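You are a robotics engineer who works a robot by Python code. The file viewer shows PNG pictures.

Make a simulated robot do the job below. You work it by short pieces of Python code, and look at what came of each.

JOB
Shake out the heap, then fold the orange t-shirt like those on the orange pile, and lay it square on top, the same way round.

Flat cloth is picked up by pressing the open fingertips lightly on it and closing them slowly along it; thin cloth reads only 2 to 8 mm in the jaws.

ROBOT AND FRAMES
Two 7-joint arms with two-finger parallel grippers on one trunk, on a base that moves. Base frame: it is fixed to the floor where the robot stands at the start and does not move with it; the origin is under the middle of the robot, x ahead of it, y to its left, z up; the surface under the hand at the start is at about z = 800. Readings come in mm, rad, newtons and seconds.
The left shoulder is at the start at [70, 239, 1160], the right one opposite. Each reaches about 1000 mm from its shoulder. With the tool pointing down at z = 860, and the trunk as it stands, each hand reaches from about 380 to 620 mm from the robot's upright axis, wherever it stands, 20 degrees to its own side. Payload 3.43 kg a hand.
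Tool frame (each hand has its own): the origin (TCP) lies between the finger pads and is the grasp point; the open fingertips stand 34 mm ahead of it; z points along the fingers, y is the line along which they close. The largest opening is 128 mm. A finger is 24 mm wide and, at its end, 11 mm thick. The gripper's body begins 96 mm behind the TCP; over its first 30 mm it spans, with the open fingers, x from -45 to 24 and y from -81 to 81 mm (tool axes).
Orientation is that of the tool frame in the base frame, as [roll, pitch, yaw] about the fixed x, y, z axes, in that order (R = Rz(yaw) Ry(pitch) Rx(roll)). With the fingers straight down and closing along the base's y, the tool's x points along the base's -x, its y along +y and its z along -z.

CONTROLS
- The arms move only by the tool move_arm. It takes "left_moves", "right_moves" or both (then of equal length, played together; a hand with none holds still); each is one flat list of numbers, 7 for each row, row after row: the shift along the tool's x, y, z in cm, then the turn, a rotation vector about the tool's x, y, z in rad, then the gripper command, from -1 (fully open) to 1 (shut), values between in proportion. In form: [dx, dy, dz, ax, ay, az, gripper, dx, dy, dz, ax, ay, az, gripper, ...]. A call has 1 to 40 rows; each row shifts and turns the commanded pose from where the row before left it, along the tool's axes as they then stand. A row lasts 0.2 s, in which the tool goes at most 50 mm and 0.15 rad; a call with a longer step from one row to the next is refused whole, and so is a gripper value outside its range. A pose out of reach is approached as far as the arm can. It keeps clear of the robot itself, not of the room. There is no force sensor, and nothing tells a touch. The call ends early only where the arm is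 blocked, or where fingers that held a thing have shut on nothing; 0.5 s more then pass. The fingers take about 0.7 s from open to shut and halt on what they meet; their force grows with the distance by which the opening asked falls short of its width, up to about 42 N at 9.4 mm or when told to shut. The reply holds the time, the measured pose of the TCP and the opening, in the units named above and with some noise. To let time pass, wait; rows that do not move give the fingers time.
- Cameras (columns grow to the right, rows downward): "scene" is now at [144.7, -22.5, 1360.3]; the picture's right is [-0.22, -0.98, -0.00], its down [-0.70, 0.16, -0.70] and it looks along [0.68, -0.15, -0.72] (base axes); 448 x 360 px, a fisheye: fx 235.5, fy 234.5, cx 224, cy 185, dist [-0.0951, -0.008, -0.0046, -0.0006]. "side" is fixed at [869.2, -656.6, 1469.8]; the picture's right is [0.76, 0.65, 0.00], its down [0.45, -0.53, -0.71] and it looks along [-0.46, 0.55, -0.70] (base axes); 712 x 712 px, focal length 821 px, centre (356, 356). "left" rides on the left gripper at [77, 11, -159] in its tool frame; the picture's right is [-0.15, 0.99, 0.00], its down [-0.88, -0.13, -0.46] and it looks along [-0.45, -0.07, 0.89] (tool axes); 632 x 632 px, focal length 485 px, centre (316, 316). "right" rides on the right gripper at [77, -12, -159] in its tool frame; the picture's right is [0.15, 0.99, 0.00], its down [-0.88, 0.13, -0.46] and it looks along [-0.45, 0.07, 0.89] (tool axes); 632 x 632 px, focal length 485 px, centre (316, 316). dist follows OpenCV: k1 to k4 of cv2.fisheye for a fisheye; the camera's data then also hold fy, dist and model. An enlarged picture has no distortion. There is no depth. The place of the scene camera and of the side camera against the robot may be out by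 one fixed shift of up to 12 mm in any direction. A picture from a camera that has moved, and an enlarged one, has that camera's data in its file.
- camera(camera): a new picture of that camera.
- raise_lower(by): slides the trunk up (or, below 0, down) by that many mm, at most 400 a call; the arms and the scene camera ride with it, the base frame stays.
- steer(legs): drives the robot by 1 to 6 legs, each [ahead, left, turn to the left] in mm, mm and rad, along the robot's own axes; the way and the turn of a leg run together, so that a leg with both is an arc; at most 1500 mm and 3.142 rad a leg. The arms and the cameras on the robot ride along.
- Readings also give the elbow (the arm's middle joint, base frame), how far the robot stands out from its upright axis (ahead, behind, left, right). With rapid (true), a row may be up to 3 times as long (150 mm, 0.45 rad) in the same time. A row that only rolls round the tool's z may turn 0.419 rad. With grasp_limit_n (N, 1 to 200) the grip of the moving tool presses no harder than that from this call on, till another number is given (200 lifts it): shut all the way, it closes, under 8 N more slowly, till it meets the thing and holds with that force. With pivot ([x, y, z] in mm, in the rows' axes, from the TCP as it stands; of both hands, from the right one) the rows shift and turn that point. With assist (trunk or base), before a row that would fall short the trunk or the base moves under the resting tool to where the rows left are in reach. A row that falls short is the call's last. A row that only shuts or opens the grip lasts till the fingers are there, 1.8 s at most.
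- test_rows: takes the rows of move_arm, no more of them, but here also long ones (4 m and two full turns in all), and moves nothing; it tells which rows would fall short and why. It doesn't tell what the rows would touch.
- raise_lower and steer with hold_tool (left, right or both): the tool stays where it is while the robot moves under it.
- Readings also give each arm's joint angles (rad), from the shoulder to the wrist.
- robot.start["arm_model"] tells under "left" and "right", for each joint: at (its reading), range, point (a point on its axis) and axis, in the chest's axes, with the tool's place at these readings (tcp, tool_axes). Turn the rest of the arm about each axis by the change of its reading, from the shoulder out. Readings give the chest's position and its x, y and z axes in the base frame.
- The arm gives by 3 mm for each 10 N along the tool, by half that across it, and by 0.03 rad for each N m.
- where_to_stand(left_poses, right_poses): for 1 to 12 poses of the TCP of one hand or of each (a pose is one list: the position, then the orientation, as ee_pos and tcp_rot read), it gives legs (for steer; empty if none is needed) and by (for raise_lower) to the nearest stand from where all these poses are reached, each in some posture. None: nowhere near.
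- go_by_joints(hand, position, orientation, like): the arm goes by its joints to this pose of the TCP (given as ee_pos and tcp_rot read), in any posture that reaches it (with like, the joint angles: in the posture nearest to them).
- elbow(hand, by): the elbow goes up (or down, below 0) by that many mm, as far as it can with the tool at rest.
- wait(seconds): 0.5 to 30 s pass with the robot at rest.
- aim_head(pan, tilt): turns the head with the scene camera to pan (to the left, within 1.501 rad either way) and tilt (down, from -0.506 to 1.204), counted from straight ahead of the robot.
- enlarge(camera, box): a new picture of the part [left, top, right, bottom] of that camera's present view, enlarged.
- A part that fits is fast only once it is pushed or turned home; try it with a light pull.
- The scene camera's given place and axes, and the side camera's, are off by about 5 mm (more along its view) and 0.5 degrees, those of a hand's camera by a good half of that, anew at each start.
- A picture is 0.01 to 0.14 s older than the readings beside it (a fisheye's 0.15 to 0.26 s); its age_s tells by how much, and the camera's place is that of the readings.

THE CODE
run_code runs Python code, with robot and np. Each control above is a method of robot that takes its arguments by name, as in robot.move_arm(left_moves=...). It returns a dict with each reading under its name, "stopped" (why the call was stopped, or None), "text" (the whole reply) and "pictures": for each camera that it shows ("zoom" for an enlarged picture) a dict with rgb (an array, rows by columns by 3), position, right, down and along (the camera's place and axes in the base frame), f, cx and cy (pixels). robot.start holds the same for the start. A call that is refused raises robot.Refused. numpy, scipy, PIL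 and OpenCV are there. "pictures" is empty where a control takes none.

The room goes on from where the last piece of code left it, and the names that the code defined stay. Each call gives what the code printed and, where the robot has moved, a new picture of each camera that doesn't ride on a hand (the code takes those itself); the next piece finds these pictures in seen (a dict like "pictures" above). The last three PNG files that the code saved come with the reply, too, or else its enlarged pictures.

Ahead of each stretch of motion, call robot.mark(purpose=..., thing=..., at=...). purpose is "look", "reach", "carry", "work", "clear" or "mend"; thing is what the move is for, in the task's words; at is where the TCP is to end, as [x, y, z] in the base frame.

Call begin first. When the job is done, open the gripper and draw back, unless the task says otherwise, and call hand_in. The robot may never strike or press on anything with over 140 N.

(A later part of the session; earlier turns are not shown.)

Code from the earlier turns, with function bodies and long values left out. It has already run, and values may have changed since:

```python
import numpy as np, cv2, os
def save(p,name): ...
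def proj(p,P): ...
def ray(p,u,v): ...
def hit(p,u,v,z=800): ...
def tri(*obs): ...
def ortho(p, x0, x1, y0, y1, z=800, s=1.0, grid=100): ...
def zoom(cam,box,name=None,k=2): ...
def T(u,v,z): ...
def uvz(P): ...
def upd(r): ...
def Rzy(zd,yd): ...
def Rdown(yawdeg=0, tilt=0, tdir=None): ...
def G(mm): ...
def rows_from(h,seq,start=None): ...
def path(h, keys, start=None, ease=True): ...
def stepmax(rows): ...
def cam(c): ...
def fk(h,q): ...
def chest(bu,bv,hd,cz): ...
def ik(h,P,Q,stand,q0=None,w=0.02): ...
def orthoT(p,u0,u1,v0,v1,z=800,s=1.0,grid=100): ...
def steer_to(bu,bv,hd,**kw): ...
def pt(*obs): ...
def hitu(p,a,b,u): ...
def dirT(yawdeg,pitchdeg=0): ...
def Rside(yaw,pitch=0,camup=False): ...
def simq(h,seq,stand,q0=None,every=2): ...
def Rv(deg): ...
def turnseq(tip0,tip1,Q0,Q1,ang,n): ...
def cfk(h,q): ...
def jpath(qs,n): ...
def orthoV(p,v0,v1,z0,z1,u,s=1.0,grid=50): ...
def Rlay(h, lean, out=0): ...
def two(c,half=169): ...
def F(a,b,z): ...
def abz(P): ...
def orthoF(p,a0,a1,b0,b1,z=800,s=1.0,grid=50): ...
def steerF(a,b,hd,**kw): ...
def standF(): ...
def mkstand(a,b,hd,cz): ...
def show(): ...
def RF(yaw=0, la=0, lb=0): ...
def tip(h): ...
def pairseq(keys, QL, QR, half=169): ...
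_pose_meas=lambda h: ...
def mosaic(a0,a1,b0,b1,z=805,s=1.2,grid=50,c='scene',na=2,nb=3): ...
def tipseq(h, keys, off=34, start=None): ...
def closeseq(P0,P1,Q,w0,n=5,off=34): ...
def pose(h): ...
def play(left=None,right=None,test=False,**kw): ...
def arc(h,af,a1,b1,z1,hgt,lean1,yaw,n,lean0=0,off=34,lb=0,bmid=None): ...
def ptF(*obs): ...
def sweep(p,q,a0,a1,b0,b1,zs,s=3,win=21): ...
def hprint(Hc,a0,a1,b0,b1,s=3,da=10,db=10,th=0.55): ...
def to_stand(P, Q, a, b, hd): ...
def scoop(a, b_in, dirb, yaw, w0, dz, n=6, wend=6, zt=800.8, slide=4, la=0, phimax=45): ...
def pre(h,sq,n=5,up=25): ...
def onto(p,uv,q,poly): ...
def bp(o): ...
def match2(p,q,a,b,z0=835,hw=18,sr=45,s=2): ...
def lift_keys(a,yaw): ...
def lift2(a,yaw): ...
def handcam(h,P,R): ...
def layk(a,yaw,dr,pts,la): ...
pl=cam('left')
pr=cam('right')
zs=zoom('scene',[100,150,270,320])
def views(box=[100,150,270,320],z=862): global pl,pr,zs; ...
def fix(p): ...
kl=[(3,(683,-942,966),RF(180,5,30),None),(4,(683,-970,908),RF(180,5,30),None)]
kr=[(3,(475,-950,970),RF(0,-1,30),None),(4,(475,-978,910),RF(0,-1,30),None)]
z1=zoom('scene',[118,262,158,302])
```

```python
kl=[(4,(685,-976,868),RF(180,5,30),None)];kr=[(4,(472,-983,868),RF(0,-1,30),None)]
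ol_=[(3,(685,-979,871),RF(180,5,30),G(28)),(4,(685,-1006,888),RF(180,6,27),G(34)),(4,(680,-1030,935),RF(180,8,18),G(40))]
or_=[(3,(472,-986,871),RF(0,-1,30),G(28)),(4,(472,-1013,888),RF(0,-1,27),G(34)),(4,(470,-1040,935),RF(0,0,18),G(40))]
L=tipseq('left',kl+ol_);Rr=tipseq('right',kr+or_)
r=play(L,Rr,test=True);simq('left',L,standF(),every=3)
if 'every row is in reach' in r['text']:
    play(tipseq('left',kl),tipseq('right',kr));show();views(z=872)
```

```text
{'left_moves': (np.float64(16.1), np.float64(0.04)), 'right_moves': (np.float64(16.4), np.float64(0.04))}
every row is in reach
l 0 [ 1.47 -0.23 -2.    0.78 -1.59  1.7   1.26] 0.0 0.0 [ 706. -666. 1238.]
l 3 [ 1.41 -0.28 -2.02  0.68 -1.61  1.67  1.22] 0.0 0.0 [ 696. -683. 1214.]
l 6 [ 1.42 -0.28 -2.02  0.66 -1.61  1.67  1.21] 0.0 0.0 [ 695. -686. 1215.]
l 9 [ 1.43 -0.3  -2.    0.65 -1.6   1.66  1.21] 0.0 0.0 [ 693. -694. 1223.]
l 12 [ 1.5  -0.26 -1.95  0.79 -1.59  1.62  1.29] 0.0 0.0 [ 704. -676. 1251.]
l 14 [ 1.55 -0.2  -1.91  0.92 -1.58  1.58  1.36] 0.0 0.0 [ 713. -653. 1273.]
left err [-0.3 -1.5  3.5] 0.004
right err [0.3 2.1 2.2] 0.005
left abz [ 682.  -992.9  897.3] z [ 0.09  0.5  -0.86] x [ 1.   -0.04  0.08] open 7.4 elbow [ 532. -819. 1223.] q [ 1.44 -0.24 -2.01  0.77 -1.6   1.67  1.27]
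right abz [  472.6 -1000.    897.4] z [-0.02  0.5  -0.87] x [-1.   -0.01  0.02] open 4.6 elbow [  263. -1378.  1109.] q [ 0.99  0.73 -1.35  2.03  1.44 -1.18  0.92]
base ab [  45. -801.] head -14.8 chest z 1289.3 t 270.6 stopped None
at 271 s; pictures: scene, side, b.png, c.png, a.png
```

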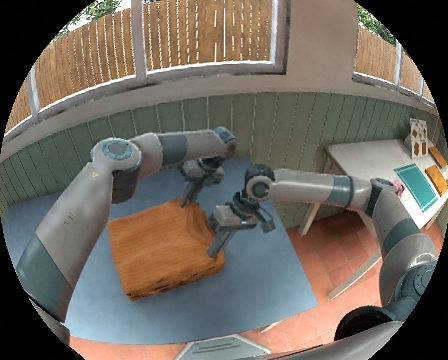

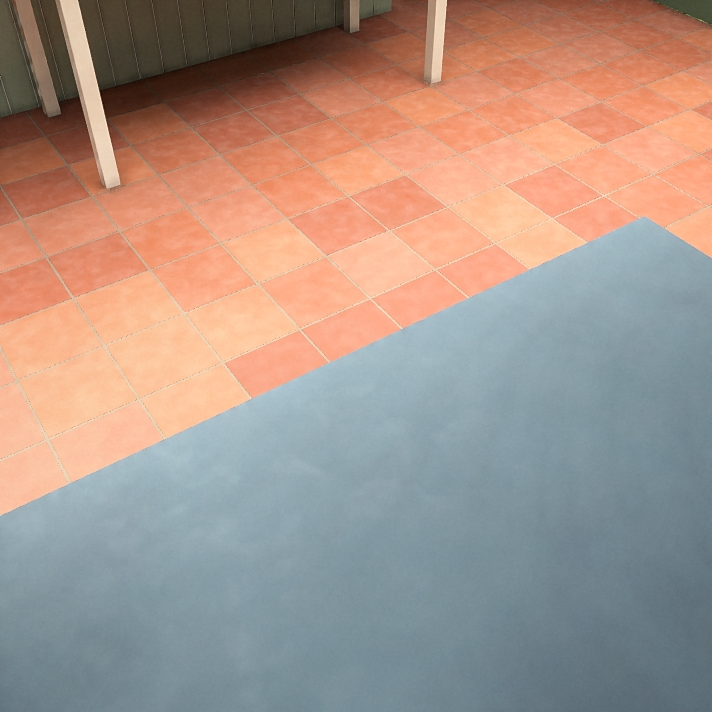

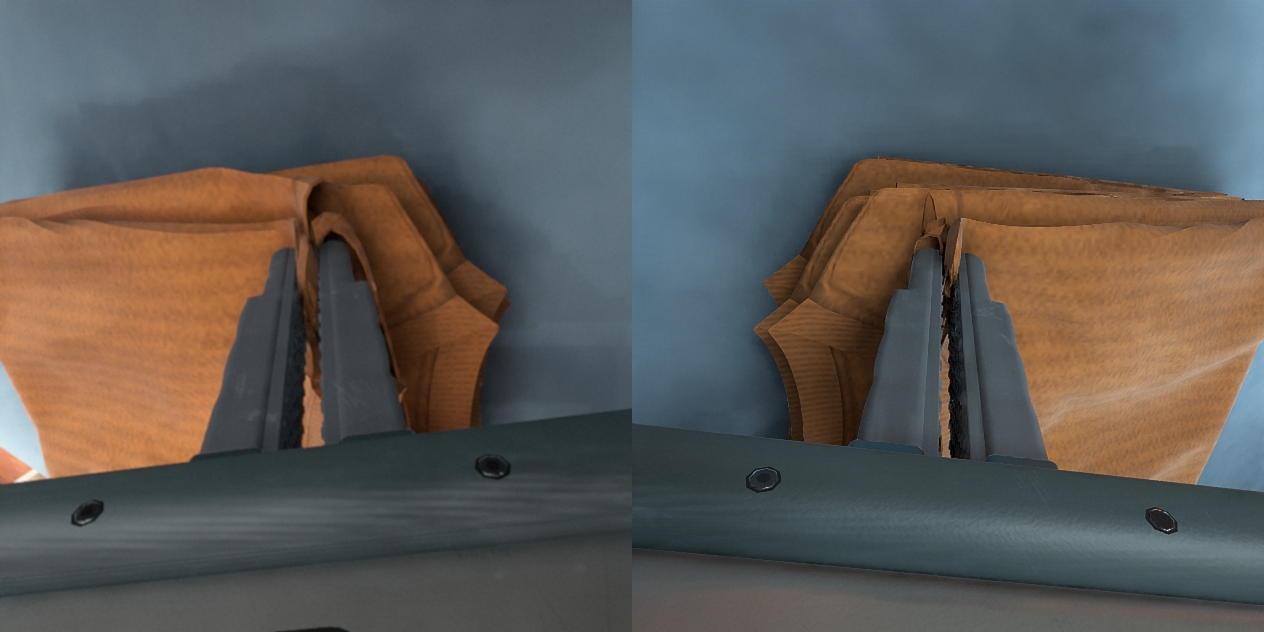

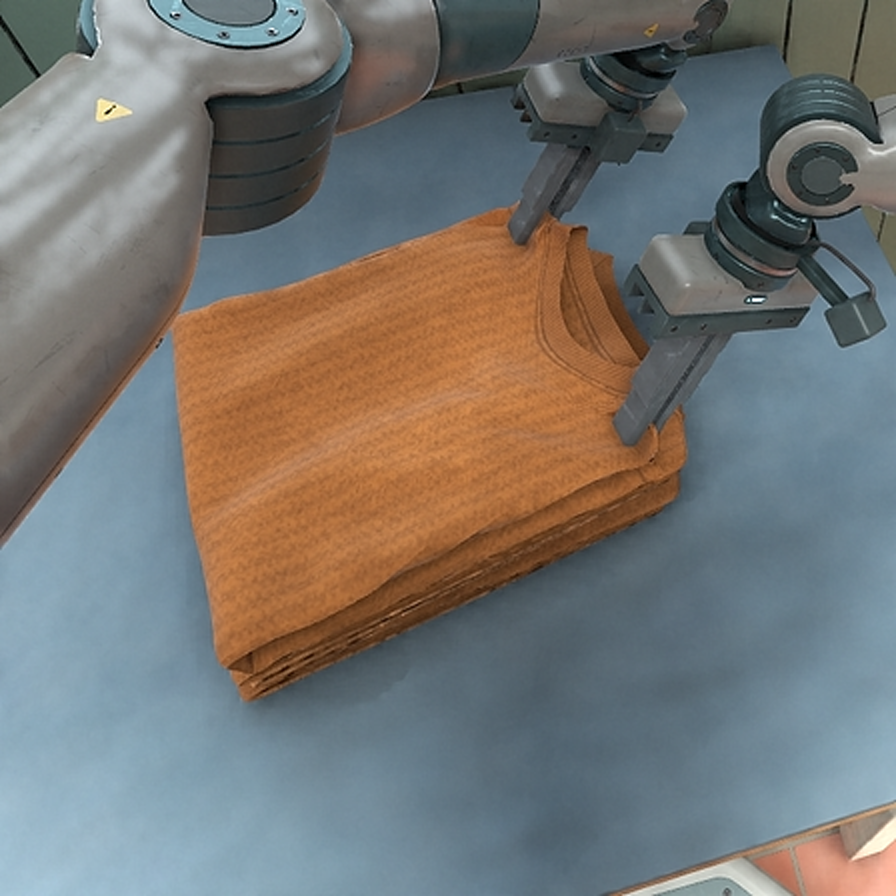

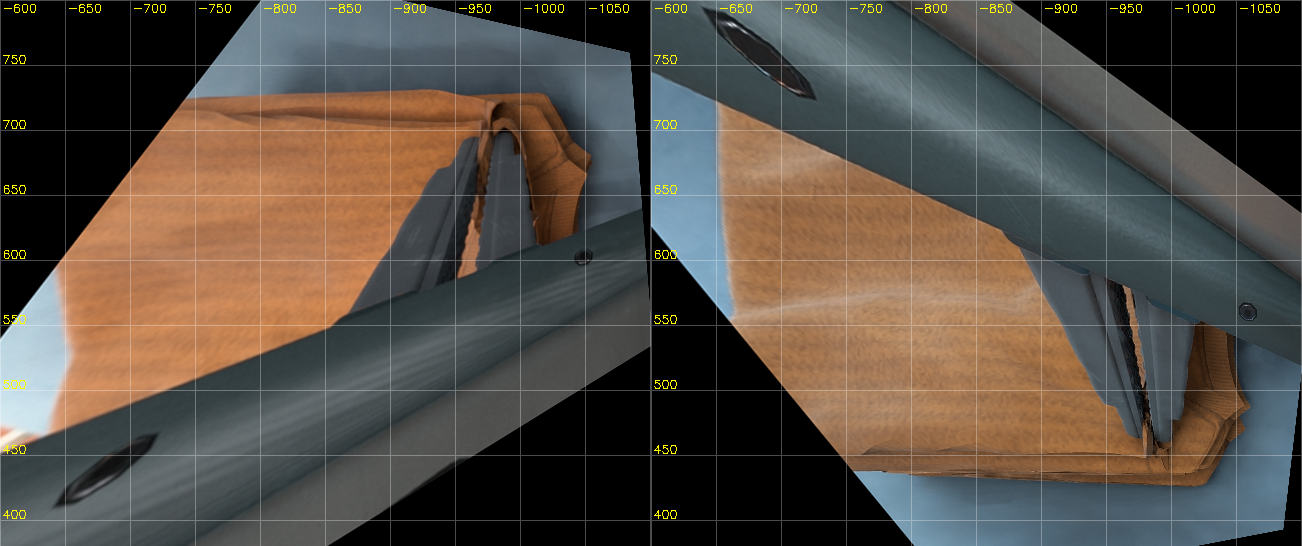

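```python
ol_=[(3,(685,-976,876),RF(180,5,30),G(26)),(4,(685,-1004,890),RF(180,6,27),G(34)),(4,(680,-1030,935),RF(180,8,18),G(42))]
or_=[(3,(472,-983,876),RF(0,-1,30),G(26)),(4,(472,-1011,890),RF(0,-1,27),G(34)),(4,(470,-1040,935),RF(0,0,18),G(42))]
L=tipseq('left',ol_);Rr=tipseq('right',or_)
robot.mark(purpose='clear',thing='folded orange t-shirt on the pile',at=[float(x) for x in Rr[-1][0]])
play(L,Rr);show();views(z=872)
```

```text
left err [-0.5 -0.8  0.1] 0.002
right err [ 1.8  1.5 -0. ] 0.005
left abz [  675.3 -1040.4   967. ] z [ 0.14  0.31 -0.94] x [ 0.99 -0.04  0.13] open 41.8 elbow [ 553. -794. 1278.] q [ 1.57 -0.17 -1.9   1.   -1.58  1.58  1.41]
right abz [  470.  -1050.5   967.3] z [ 0.    0.31 -0.95] x [-1. -0. -0.] open 41.6 elbow [  275. -1396.  1166.] q [ 1.16  0.77 -1.33  2.14  1.45 -1.4   1.05]
base ab [  45. -801.] head -14.8 chest z 1289.1 t 273.5 stopped None
at 273 s; pictures: scene, side, b.png, c.png, a.png
```

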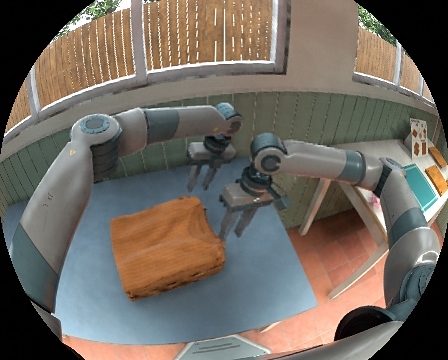

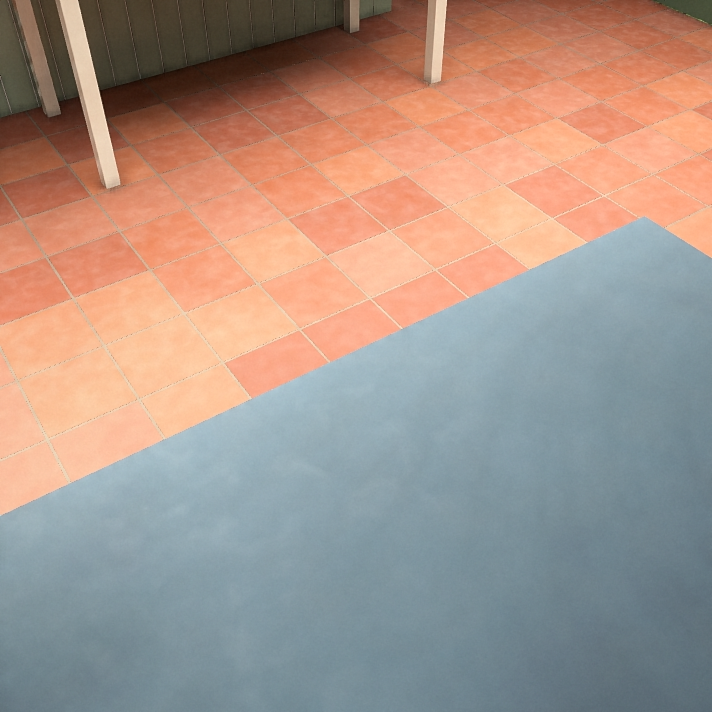

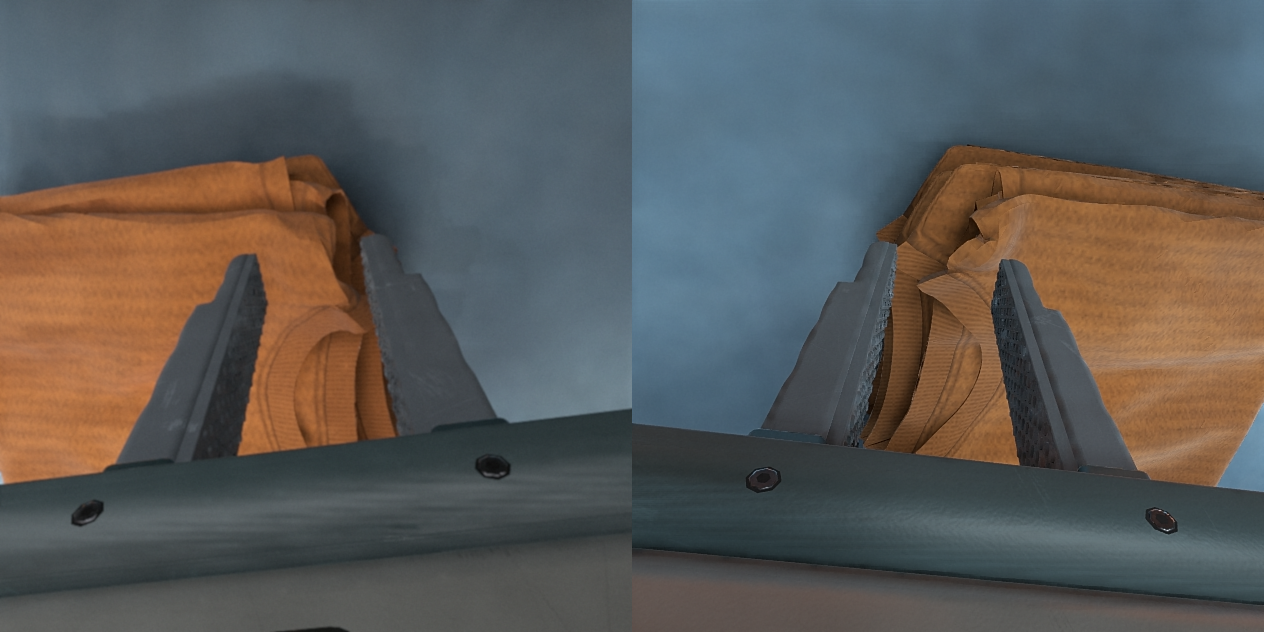

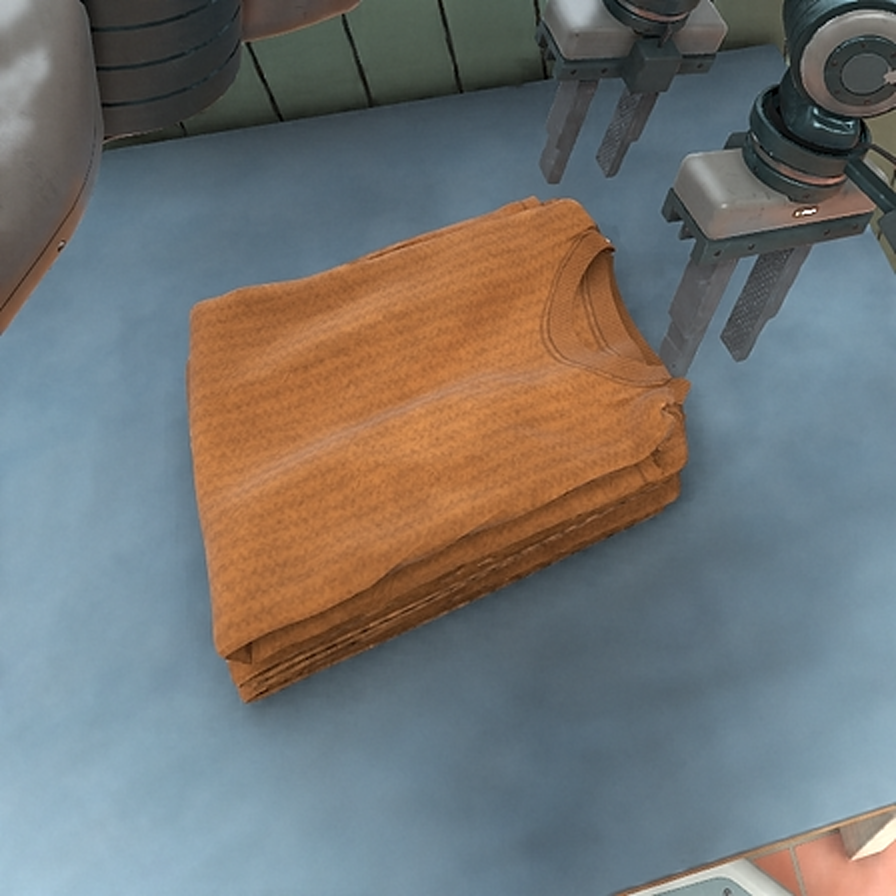

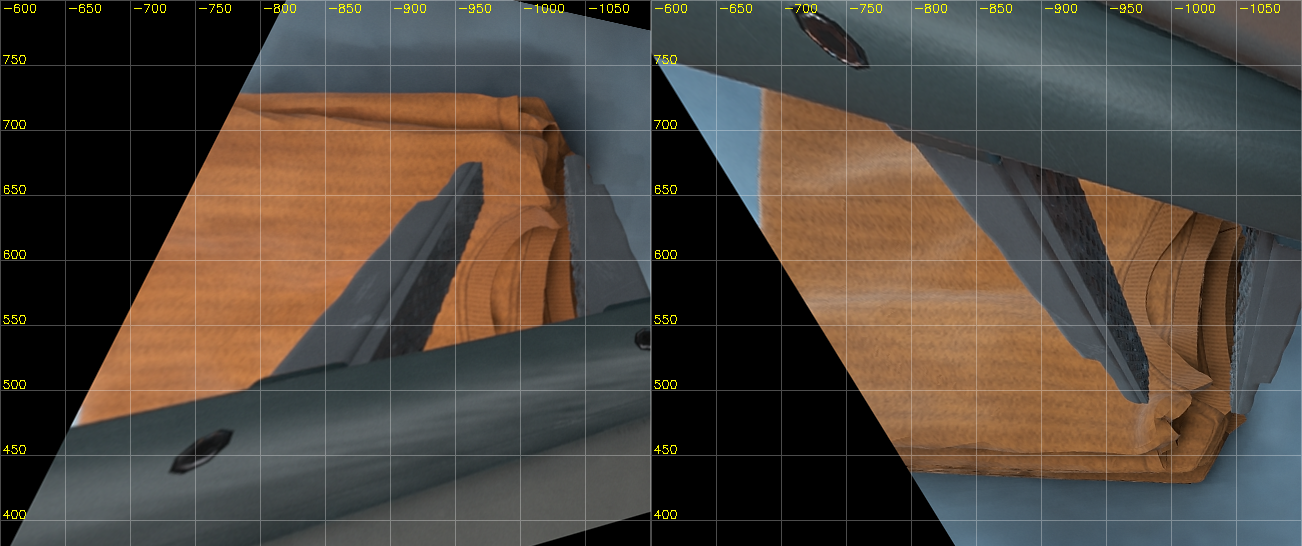

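```python
im=mosaic(380,800,-1100,-600,z=876,s=2,na=2,nb=3,c='scene');save(im,'a.png')
zl=zoom('left',[200,120,420,340]);zr=zoom('right',[230,120,450,340]);save(np.hstack([zl['rgb'],zr['rgb']]),'b.png')
z1=zoom('scene',[104,205,164,265]);z2=zoom('scene',[185,215,245,275]);z3=zoom('scene',[110,250,170,310]);z4=zoom('scene',[165,180,225,240])
save(cv2.resize(np.vstack([np.hstack([z1['rgb'],z4['rgb']]),np.hstack([z3['rgb'],z2['rgb']])]).astype(np.uint8),None,fx=1.3,fy=1.3,interpolation=cv2.INTER_CUBIC),'c.png')
```

```text
at 273 s; pictures: a.png, b.png, c.png
```

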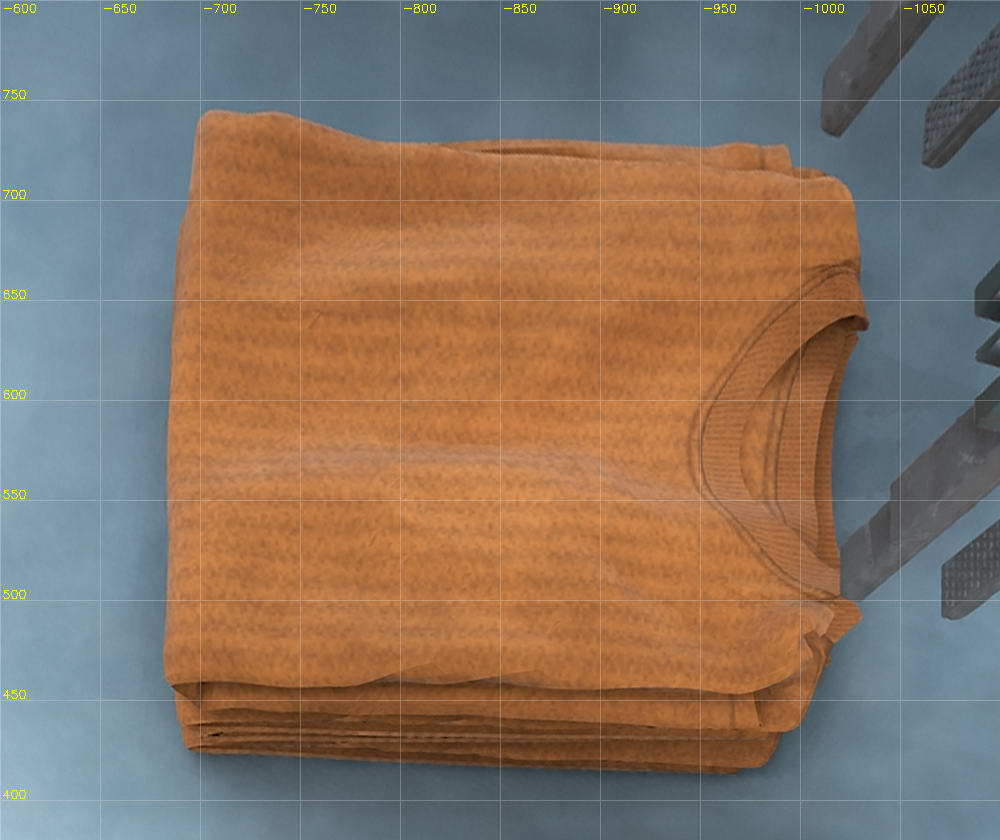

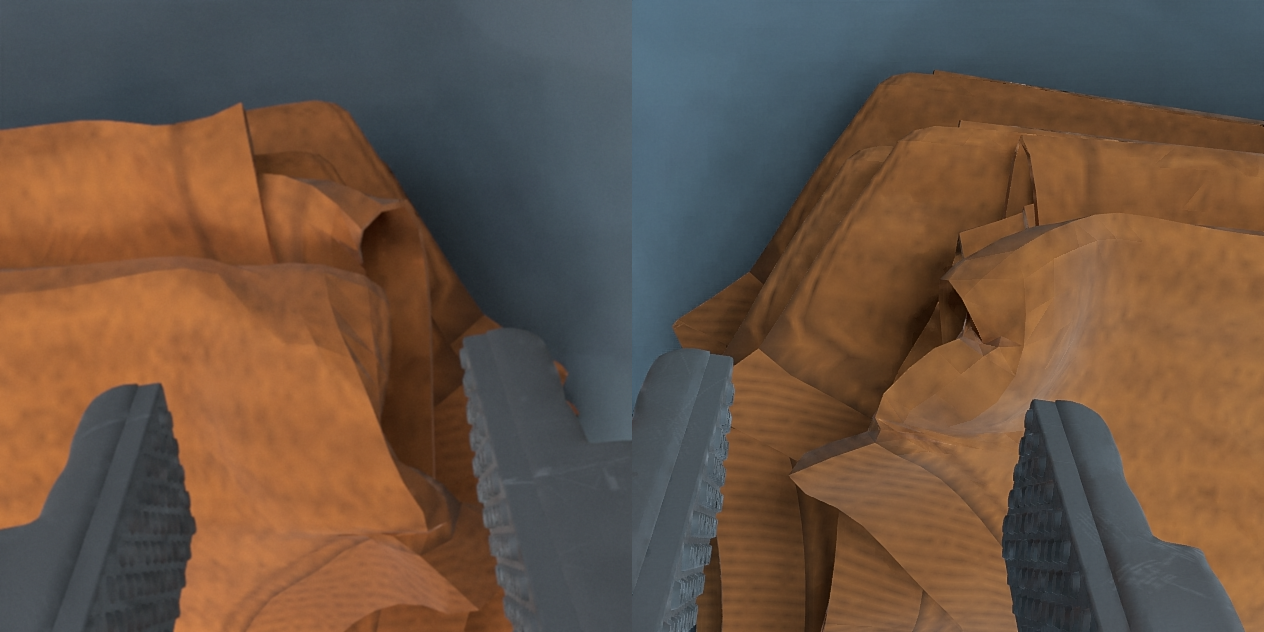

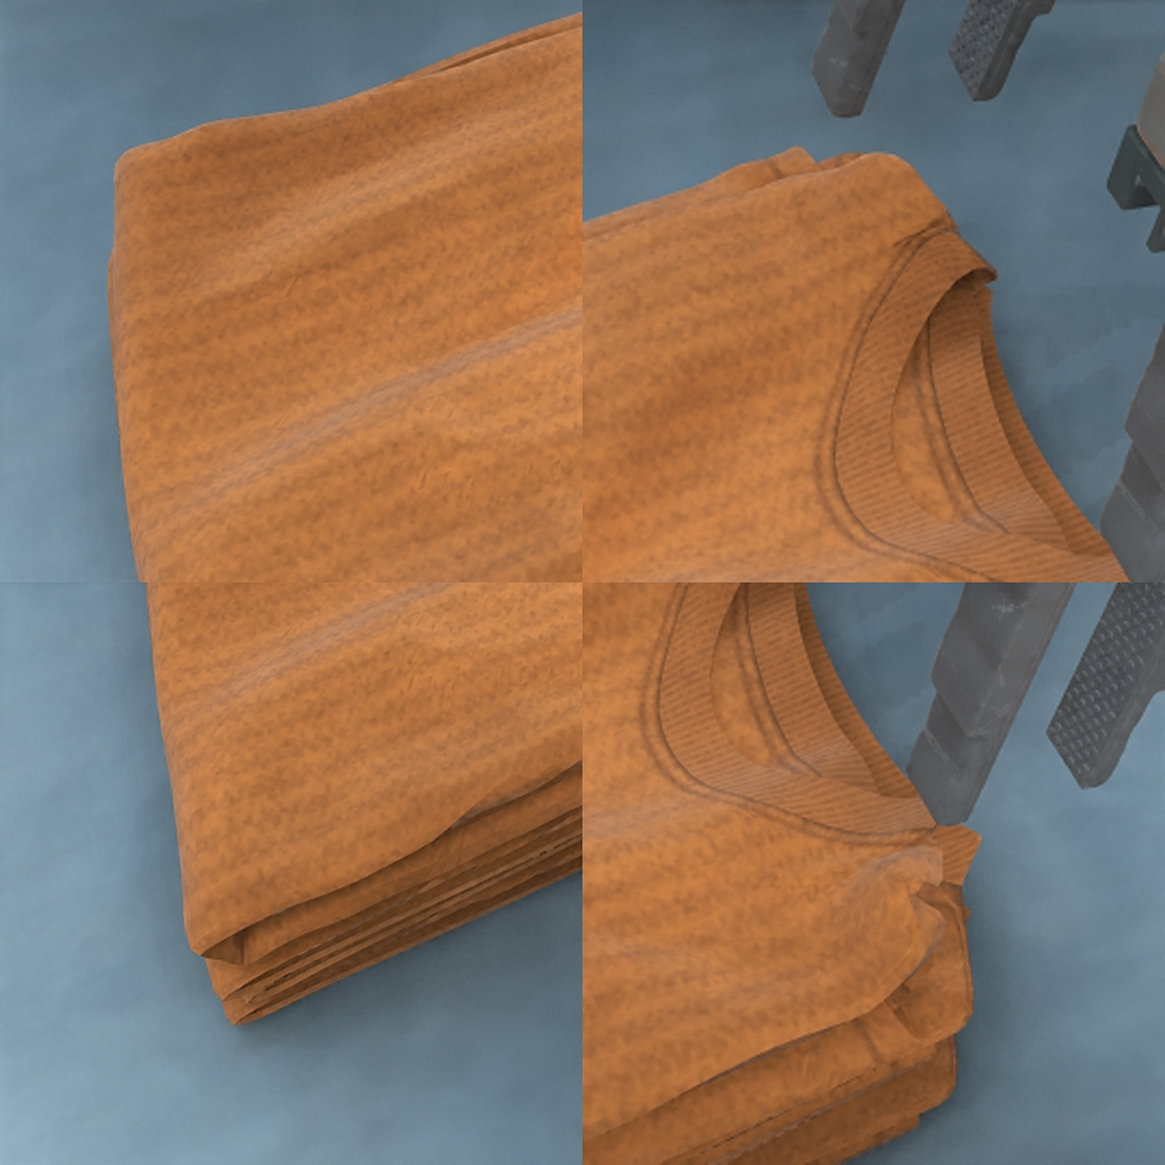

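```python
k=1.3
# z2 tile: origin (582,582)
def t2(x,y): return (fix(z2),(x-582.4)/k,(y-582.4)/k)
ptF(t2(941,848),(zr,878,400) if False else (zr,878-632,405))
ptF(t2(940,912),(zr,945-632,275))
ptF(t2(918,888),(zr,965-632,335))
ptF(t2(935,1044),(zr,1021-632,135))
ptF(t2(979,833),(zr,700-632,400))
def t4(x,y): return (fix(z4),(x-582.4)/k,y/k)
ptF(t4(799,147),(zl,242,103))
ptF(t4(997,275),(zl,478,610))
ptF(t4(950,222),(zl,425,535))
```

```text
abz [  481. -1024.   892.] [2.6 2.6]
abz [  460. -1014.   890.] [0.4 0.4]
abz [  468. -1010.   895.] [0.7 0.7]
abz [ 434. -996.  868.] [4.4 4.4]
abz [  497. -1048.   856.] [1.2 1.2]
abz [  725. -1002.   873.] [3.7 3.7]
abz [  627. -1039.   882.] [5. 5.]
abz [  647. -1032.   893.] [3.3 3.3]
at 273 s; pictures: none, as the robot has not moved
```

```python
zS=fix(zoom('scene',[105,185,235,305]))
zR=zoom('right',[250,140,632,500]);zL=zoom('left',[0,140,400,500])
for nm,q in (('right',zR),('left',zL)):
    Hc=sweep(zS,q,430,740,-1050,-680,np.arange(845,910,2),s=2,win=31);print(nm);hprint(Hc,430,740,-1050,-680,s=2,da=20,db=20,th=0.45)
```

```text
right
     -700 -720 -740 -760 -780 -800 -820 -840 -860 -880 -900 -920 -940 -960 -980 -1000 -1020 -1040
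 720    .    .    .    .    .    .    .    .    .    .    .    .    .    .    .    .    .    .
 700    .    .    .    .    .    .    .    .    .    .    .    .    .    .    .    .    .    .
 680    .    .    .    .    .    .    .    .    .    .    .    .    .    .    .    .    .    .
 660    .    .    .    .    .    .    .    .    .    .    .    .    .    .    .    .    .    .
 640    .    .    .    .    .   95   99    .    .    .    .    .    .    .    .    .    .    .
 620    .    .    .    .  105   97    .    .    .    .    .    .    .    .   47   77   83    .
 600    .    .    .    .    .    .    .    .    .    .    .    .    .    .   75    .   69    .
 580    .   45    .    .    .    .    .    .    .    .    .    .    .    .    .   71   69    .
 560    .    .    .    .    .    .    .    .    .  101    .    .    .    .   73   71   69    .
 540    .    .    .    .    .    .    .    .    .    .    .    .    .    .    .    .   73    .
 520    .    .    .    .    .    .    .    .    .    .    .    .    .    .    .   81   75    .
 500    .    .    .    .   57    .   55    .    .    .    .    .    .    .    .    .    .    .
 480    .    .    .    .    .   61   61   61    .   69   73   75    .    .    .    .    .    .
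 460    .    .    .    .   51   65   57   63   71   67   61   61   67   67    .    .    .    .
 440    .    .    .    .    .    .    .   57    .   55    .   59   49   49   47    .    .    .
left
     -700 -720 -740 -760 -780 -800 -820 -840 -860 -880 -900 -920 -940 -960 -980 -1000 -1020 -1040
 720    .    .    .    .    .   71    .    .    .    .   69   69    .    .    .    .    .    .
 700    .    .    .    .    .    .   91   89    .    .   95   85    .    .   69   85    .    .
 680    .    .    .    .   51    .   81    .    .   53   53   93   93    .    .    .    .    .
 660    .    .    .    .    .   65    .    .    .    .  101    .    .    .    .    .    .    .
 640    .    .    .    .    .   67  101    .   55   93    .    .    .    .    .    .    .    .
 620    .    .    .    .    .    .   63    .    .    .    .    .    .    .    .    .    .    .
 600    .    .    .    .    .   75    .    .    .    .    .    .    .    .    .    .   87    .
 580    .    .    .    .    .    .    .    .    .    .    .    .    .    .    .   79   77    .
 560    .    .   55    .   55    .    .    .    .    .    .    .    .   77   77   75   73    .
 540    .    .    .    .   91    .    .    .    .    .    .    .    .    .    .    .    .    .
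 520    .    .   73   89    .    .    .    .    .    .    .    .    .    .    .    .    .    .
 500    .    .    .    .    .    .    .    .    .    .    .    .    .    .    .    .    .    .
 480    .    .    .    .    .    .    .    .    .    .    .    .    .    .    .    .    .    .
 460    .    .    .    .    .    .    .    .    .    .    .    .    .    .    .    .    .    .
 440    .    .    .    .    .    .    .    .    .    .    .    .    .    .    .    .    .    .
at 273 s; pictures: 463_zoom.png, 464_zoom.png, 465_zoom.png
```

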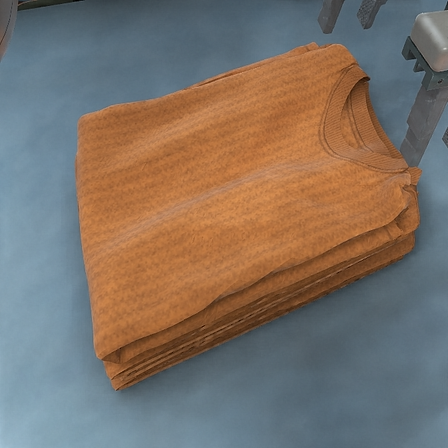

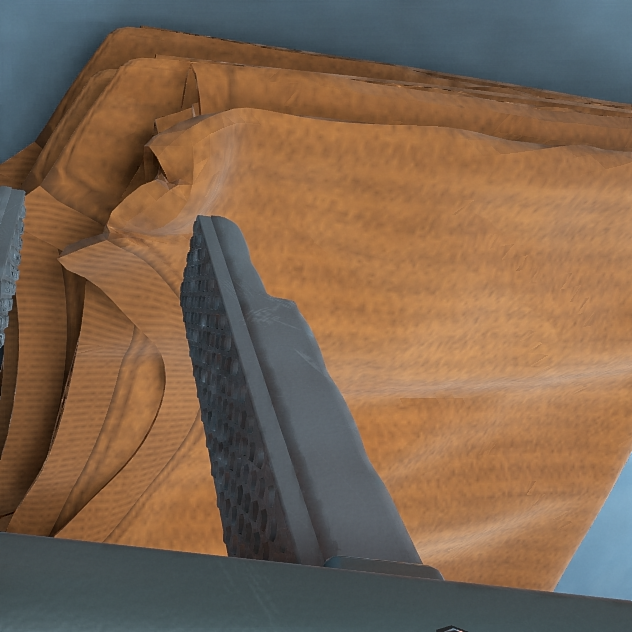

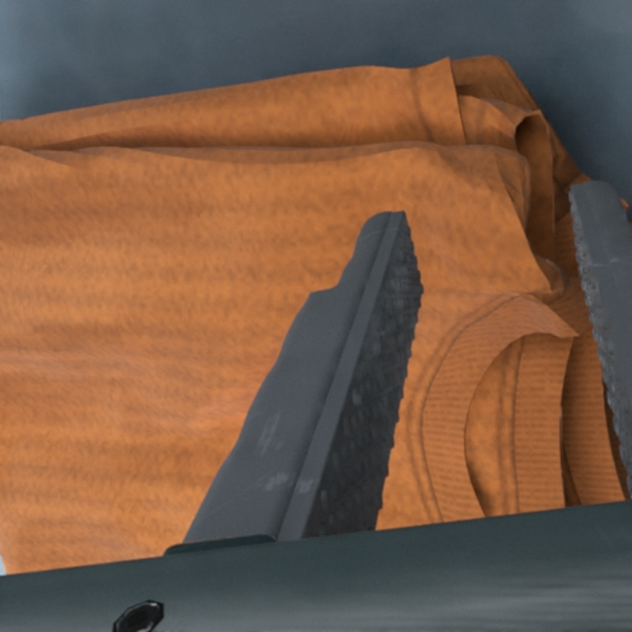

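```python
Hc=sweep(zR,zL,470,720,-1040,-720,np.arange(855,912,1.5),s=2,win=41);hprint(Hc,470,720,-1040,-720,s=2,da=20,db=20,th=0.35)
# sharper scene tiles against each hand camera
def tile(c,P,r=45):
    p=cam(c);uv=proj(p,np.array([F(P[0]+i*r,P[1]+j*r,885) for i in(-1,1) for j in(-1,1)]));H,W=p['rgb'].shape[:2]
    lo=np.maximum(uv.min(0),0);hi=np.minimum(uv.max(0),[W,H]);return zoom(c,[int(lo[0]),int(lo[1]),int(hi[0]),int(hi[1])])
for P in [(680,-800),(680,-860),(680,-920),(640,-780),(640,-850),(610,-900),(600,-800),(520,-800),(520,-880),(490,-930)]:
    s_=fix(tile('scene',P));out=[]
    for c in('left','right'):
        try: out.append(match2(s_,tile(c,P,60),P[0],P[1],z0=885,hw=16,sr=22))
        except Exception as e: out.append(None)
    print(P,out)
save(np.hstack([orthoF(zL,440,740,-1060,-680,885,1.6,50),orthoF(zR,440,740,-1060,-680,885,1.6,50)]),'a.png')
```

```text
-740 -760 -780 -800 -820 -840 -860 -880 -900 -920 -940 -960 -980 -1000 -1020
 700    .    .    .    .    .    .    .    .    .    .    .    .    .    .    .
 680    .    .   62    .    .    .    .    .    .    .    .    .    .    .    .
 660    .    .   73   73    .    .    .    .    .    .    .    .    .    .    .
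 640    .    .   71   92   94    .    .    .    .    .    .    .    .    .    .
 620    .    .   89    .    .    .    .    .    .    .    .    .    .   70   59
 600    .    .    .    .   79    .    .    .    .    .    .    .   67   56   56
 580   77    .    .   77    .    .    .    .    .    .    .    .    .   55   55
 560    .    .    .    .    .    .    .    .    .    .    .    .    .   55    .
 540    .    .   94    .    .    .    .    .    .    .    .    .    .    .    .
 520    .    .    .    .    .    .    .    .    .    .    .    .    .    .    .
 500    .    .    .    .    .    .    .    .    .    .    .    .    .    .    .
 480    .    .    .    .    .    .    .    .    .    .    .    .    .    .    .
(680, -800) [(0.25, array([ 671., -806.,  884.]), 9.1), (0.25, array([ 684., -802.,  889.]), 6.1)]
(680, -860) [(0.44, array([ 679., -859.,  890.]), 2.4), (0.18, array([ 702., -860.,  862.]), 2.4)]
(680, -920) [(0.42, array([ 674., -917.,  895.]), 2.6), (0.15, array([ 680., -922.,  894.]), 6.4)]
(640, -780) [(0.29, array([ 637., -783.,  883.]), 4.4), (0.4, array([ 639., -781.,  889.]), 1.3)]
(640, -850) [(0.48, array([ 635., -849.,  894.]), 2.4), (0.23, array([ 619., -850.,  902.]), 5.8)]
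(610, -900) [(0.2, array([ 625., -892.,  881.]), 12.9), (0.2, array([ 598., -899.,  897.]), 2.1)]
(600, -800) [(0.25, array([ 608., -797.,  877.]), 2.4), (0.41, array([ 608., -799.,  876.]), 1.5)]
(520, -800) [(0.21, array([ 516., -804.,  884.]), 5.1), (0.42, array([ 518., -801.,  892.]), 2.0)]
(520, -880) [(0.19, array([ 529., -876.,  875.]), 4.9), (0.71, array([ 518., -880.,  893.]), 2.0)]
(490, -930) [(0.17, array([ 499., -927.,  873.]), 4.9), (0.45, array([ 493., -930.,  884.]), 2.0)]
at 273 s; pictures: a.png
```

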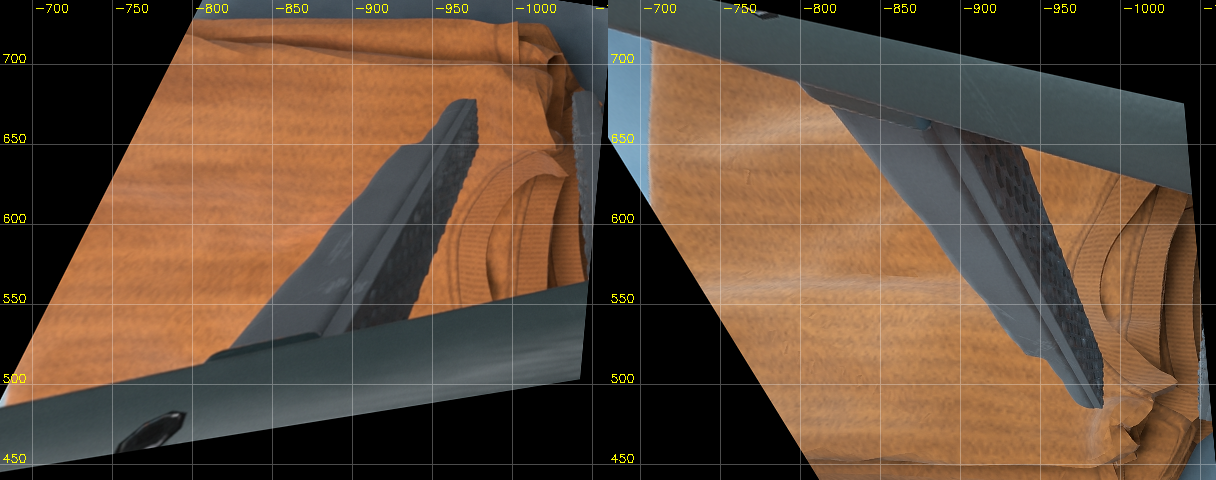

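```python
L=tipseq('left',[(8,(635,-1020,1085),RF(180,10,8),-1)]);Rr=tipseq('right',[(8,(430,-1095,1075),RF(0,0,8),-1)])
r=play(L,Rr,test=True)
if 'every row is in reach' in r['text']:
    robot.mark(purpose='clear',thing='folded orange t-shirt on the pile',at=[float(x) for x in Rr[-1][0]])
    play(L,Rr);show()
    im2=mosaic(380,800,-1100,-600,z=876,s=2,na=2,nb=3,c='scene');save(im2,'a.png')
    views(z=880);save(im2,'a.png')
```

```text
{'left_moves': (np.float64(25.6), np.float64(0.022)), 'right_moves': (np.float64(25.1), np.float64(0.022))}
every row is in reach
left err [ 0.1 -0.6 -0.7] 0.005
right err [ 1.5  1.8 -0.1] 0.002
left abz [  629.1 -1024.7  1118.2] z [ 0.17  0.14 -0.98] x [ 0.98 -0.02  0.17] open 127.8 elbow [ 574. -719. 1380.] q [ 1.8   0.02 -1.72  1.43 -1.49  1.61  1.63]
right abz [  430.  -1099.7  1108.7] z [-0.    0.14 -0.99] x [-1. -0. -0.] open 127.7 elbow [  273. -1418.  1264.] q [ 1.46  0.84 -1.25  2.28  1.72 -1.67  1.19]
base ab [  45. -801.] head -14.8 chest z 1289.4 t 275.5 stopped None
at 276 s; pictures: scene, side, b.png, c.png, a.png
```

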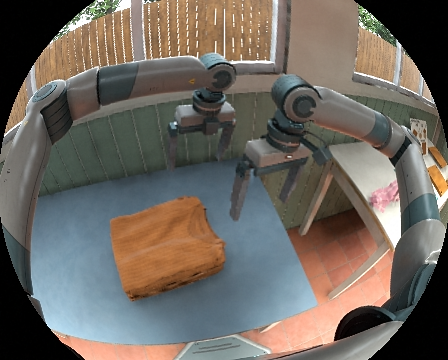

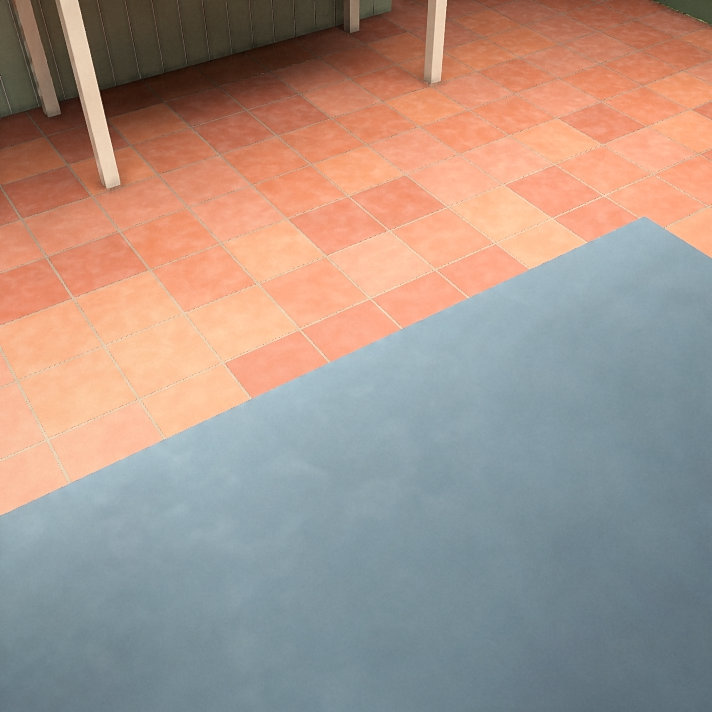

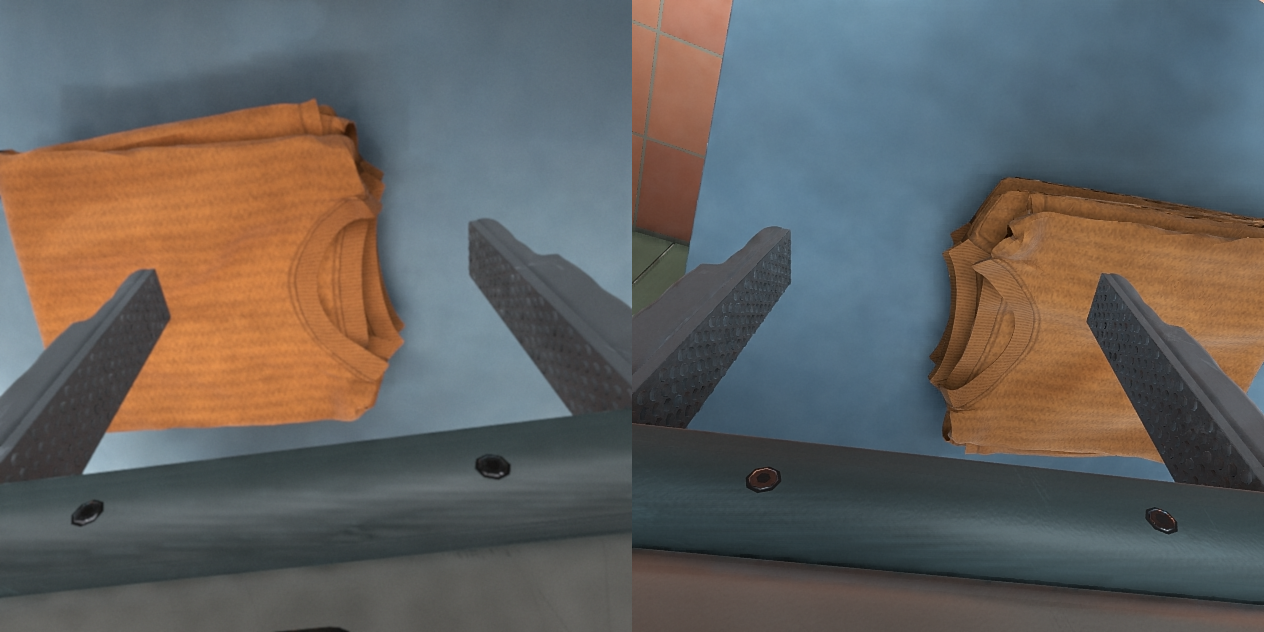

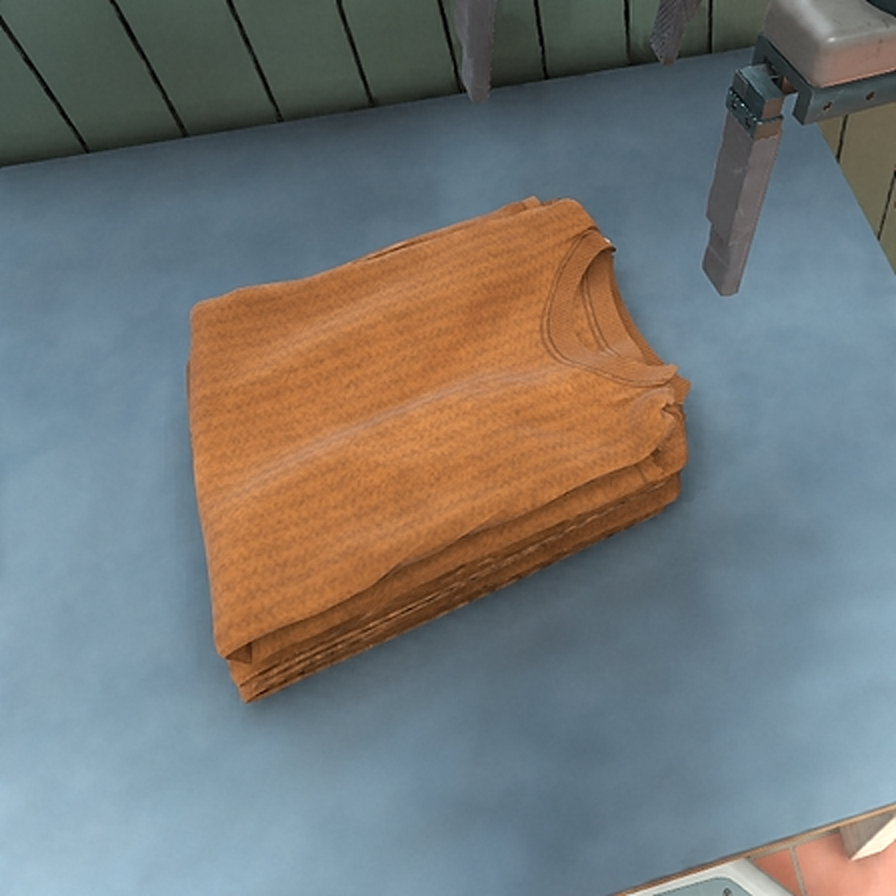

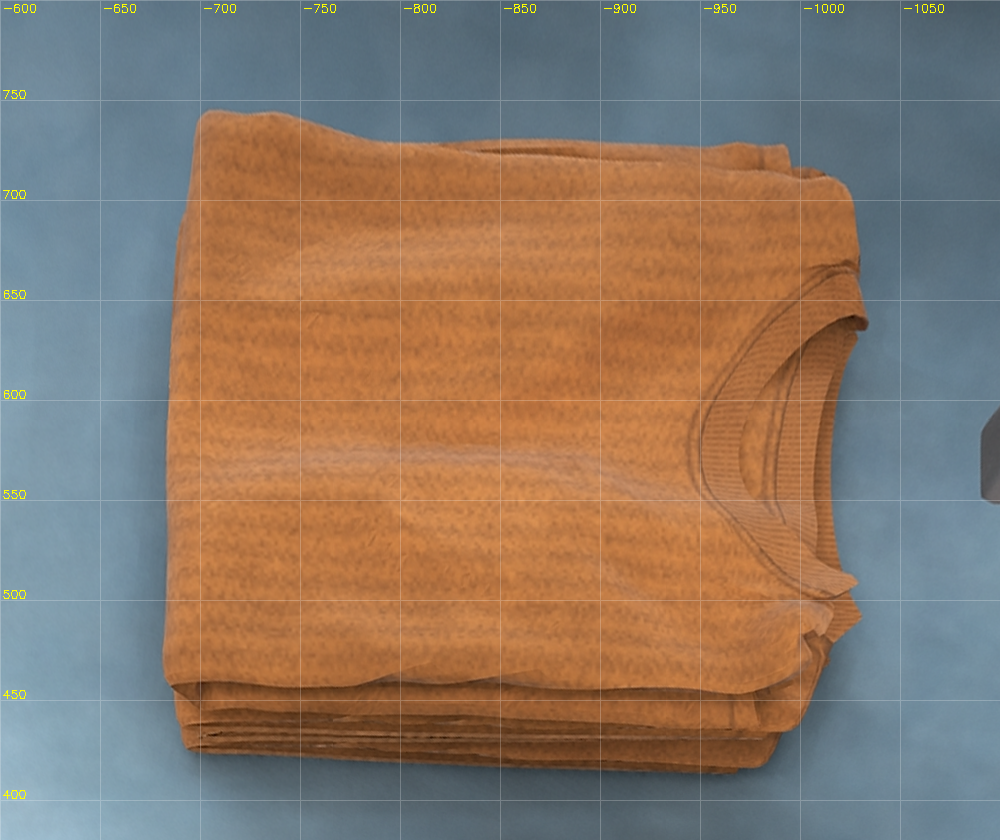

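```python
def ov(p,z):
    s=1.6;o=orthoF(p,400,780,-1080,-660,z,s,50)
    pts=np.array([(443,-690),(439,-1012),(492,-1030),(500,-1048),(647,-1046),(665,-1030),(720,-1016),(714,-692)])
    cv2.polylines(o,[np.array([((-660-b)*s,(780-a)*s) for a,b in pts]).astype(np.int32)],True,(0,255,0),1);return o
save(np.hstack([ov(pl,880),ov(pr,880)]),'a.png')
```

```text
at 276 s; pictures: a.png
```

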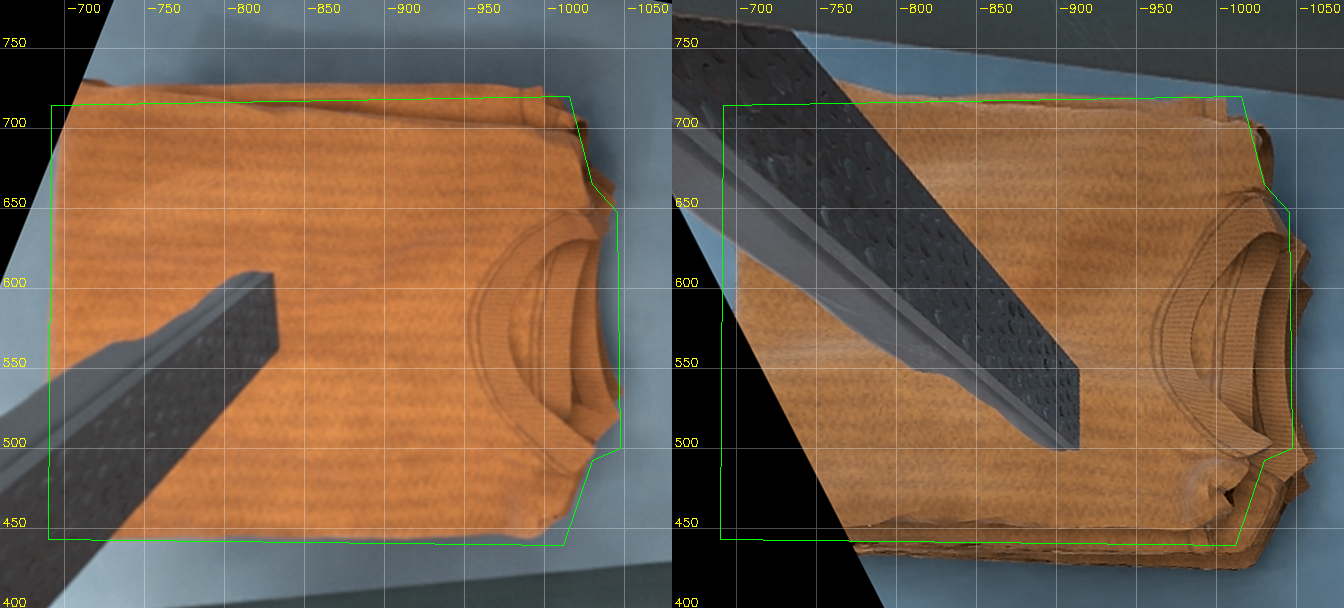

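Request:
hand_in()

```text
Handed in.
```

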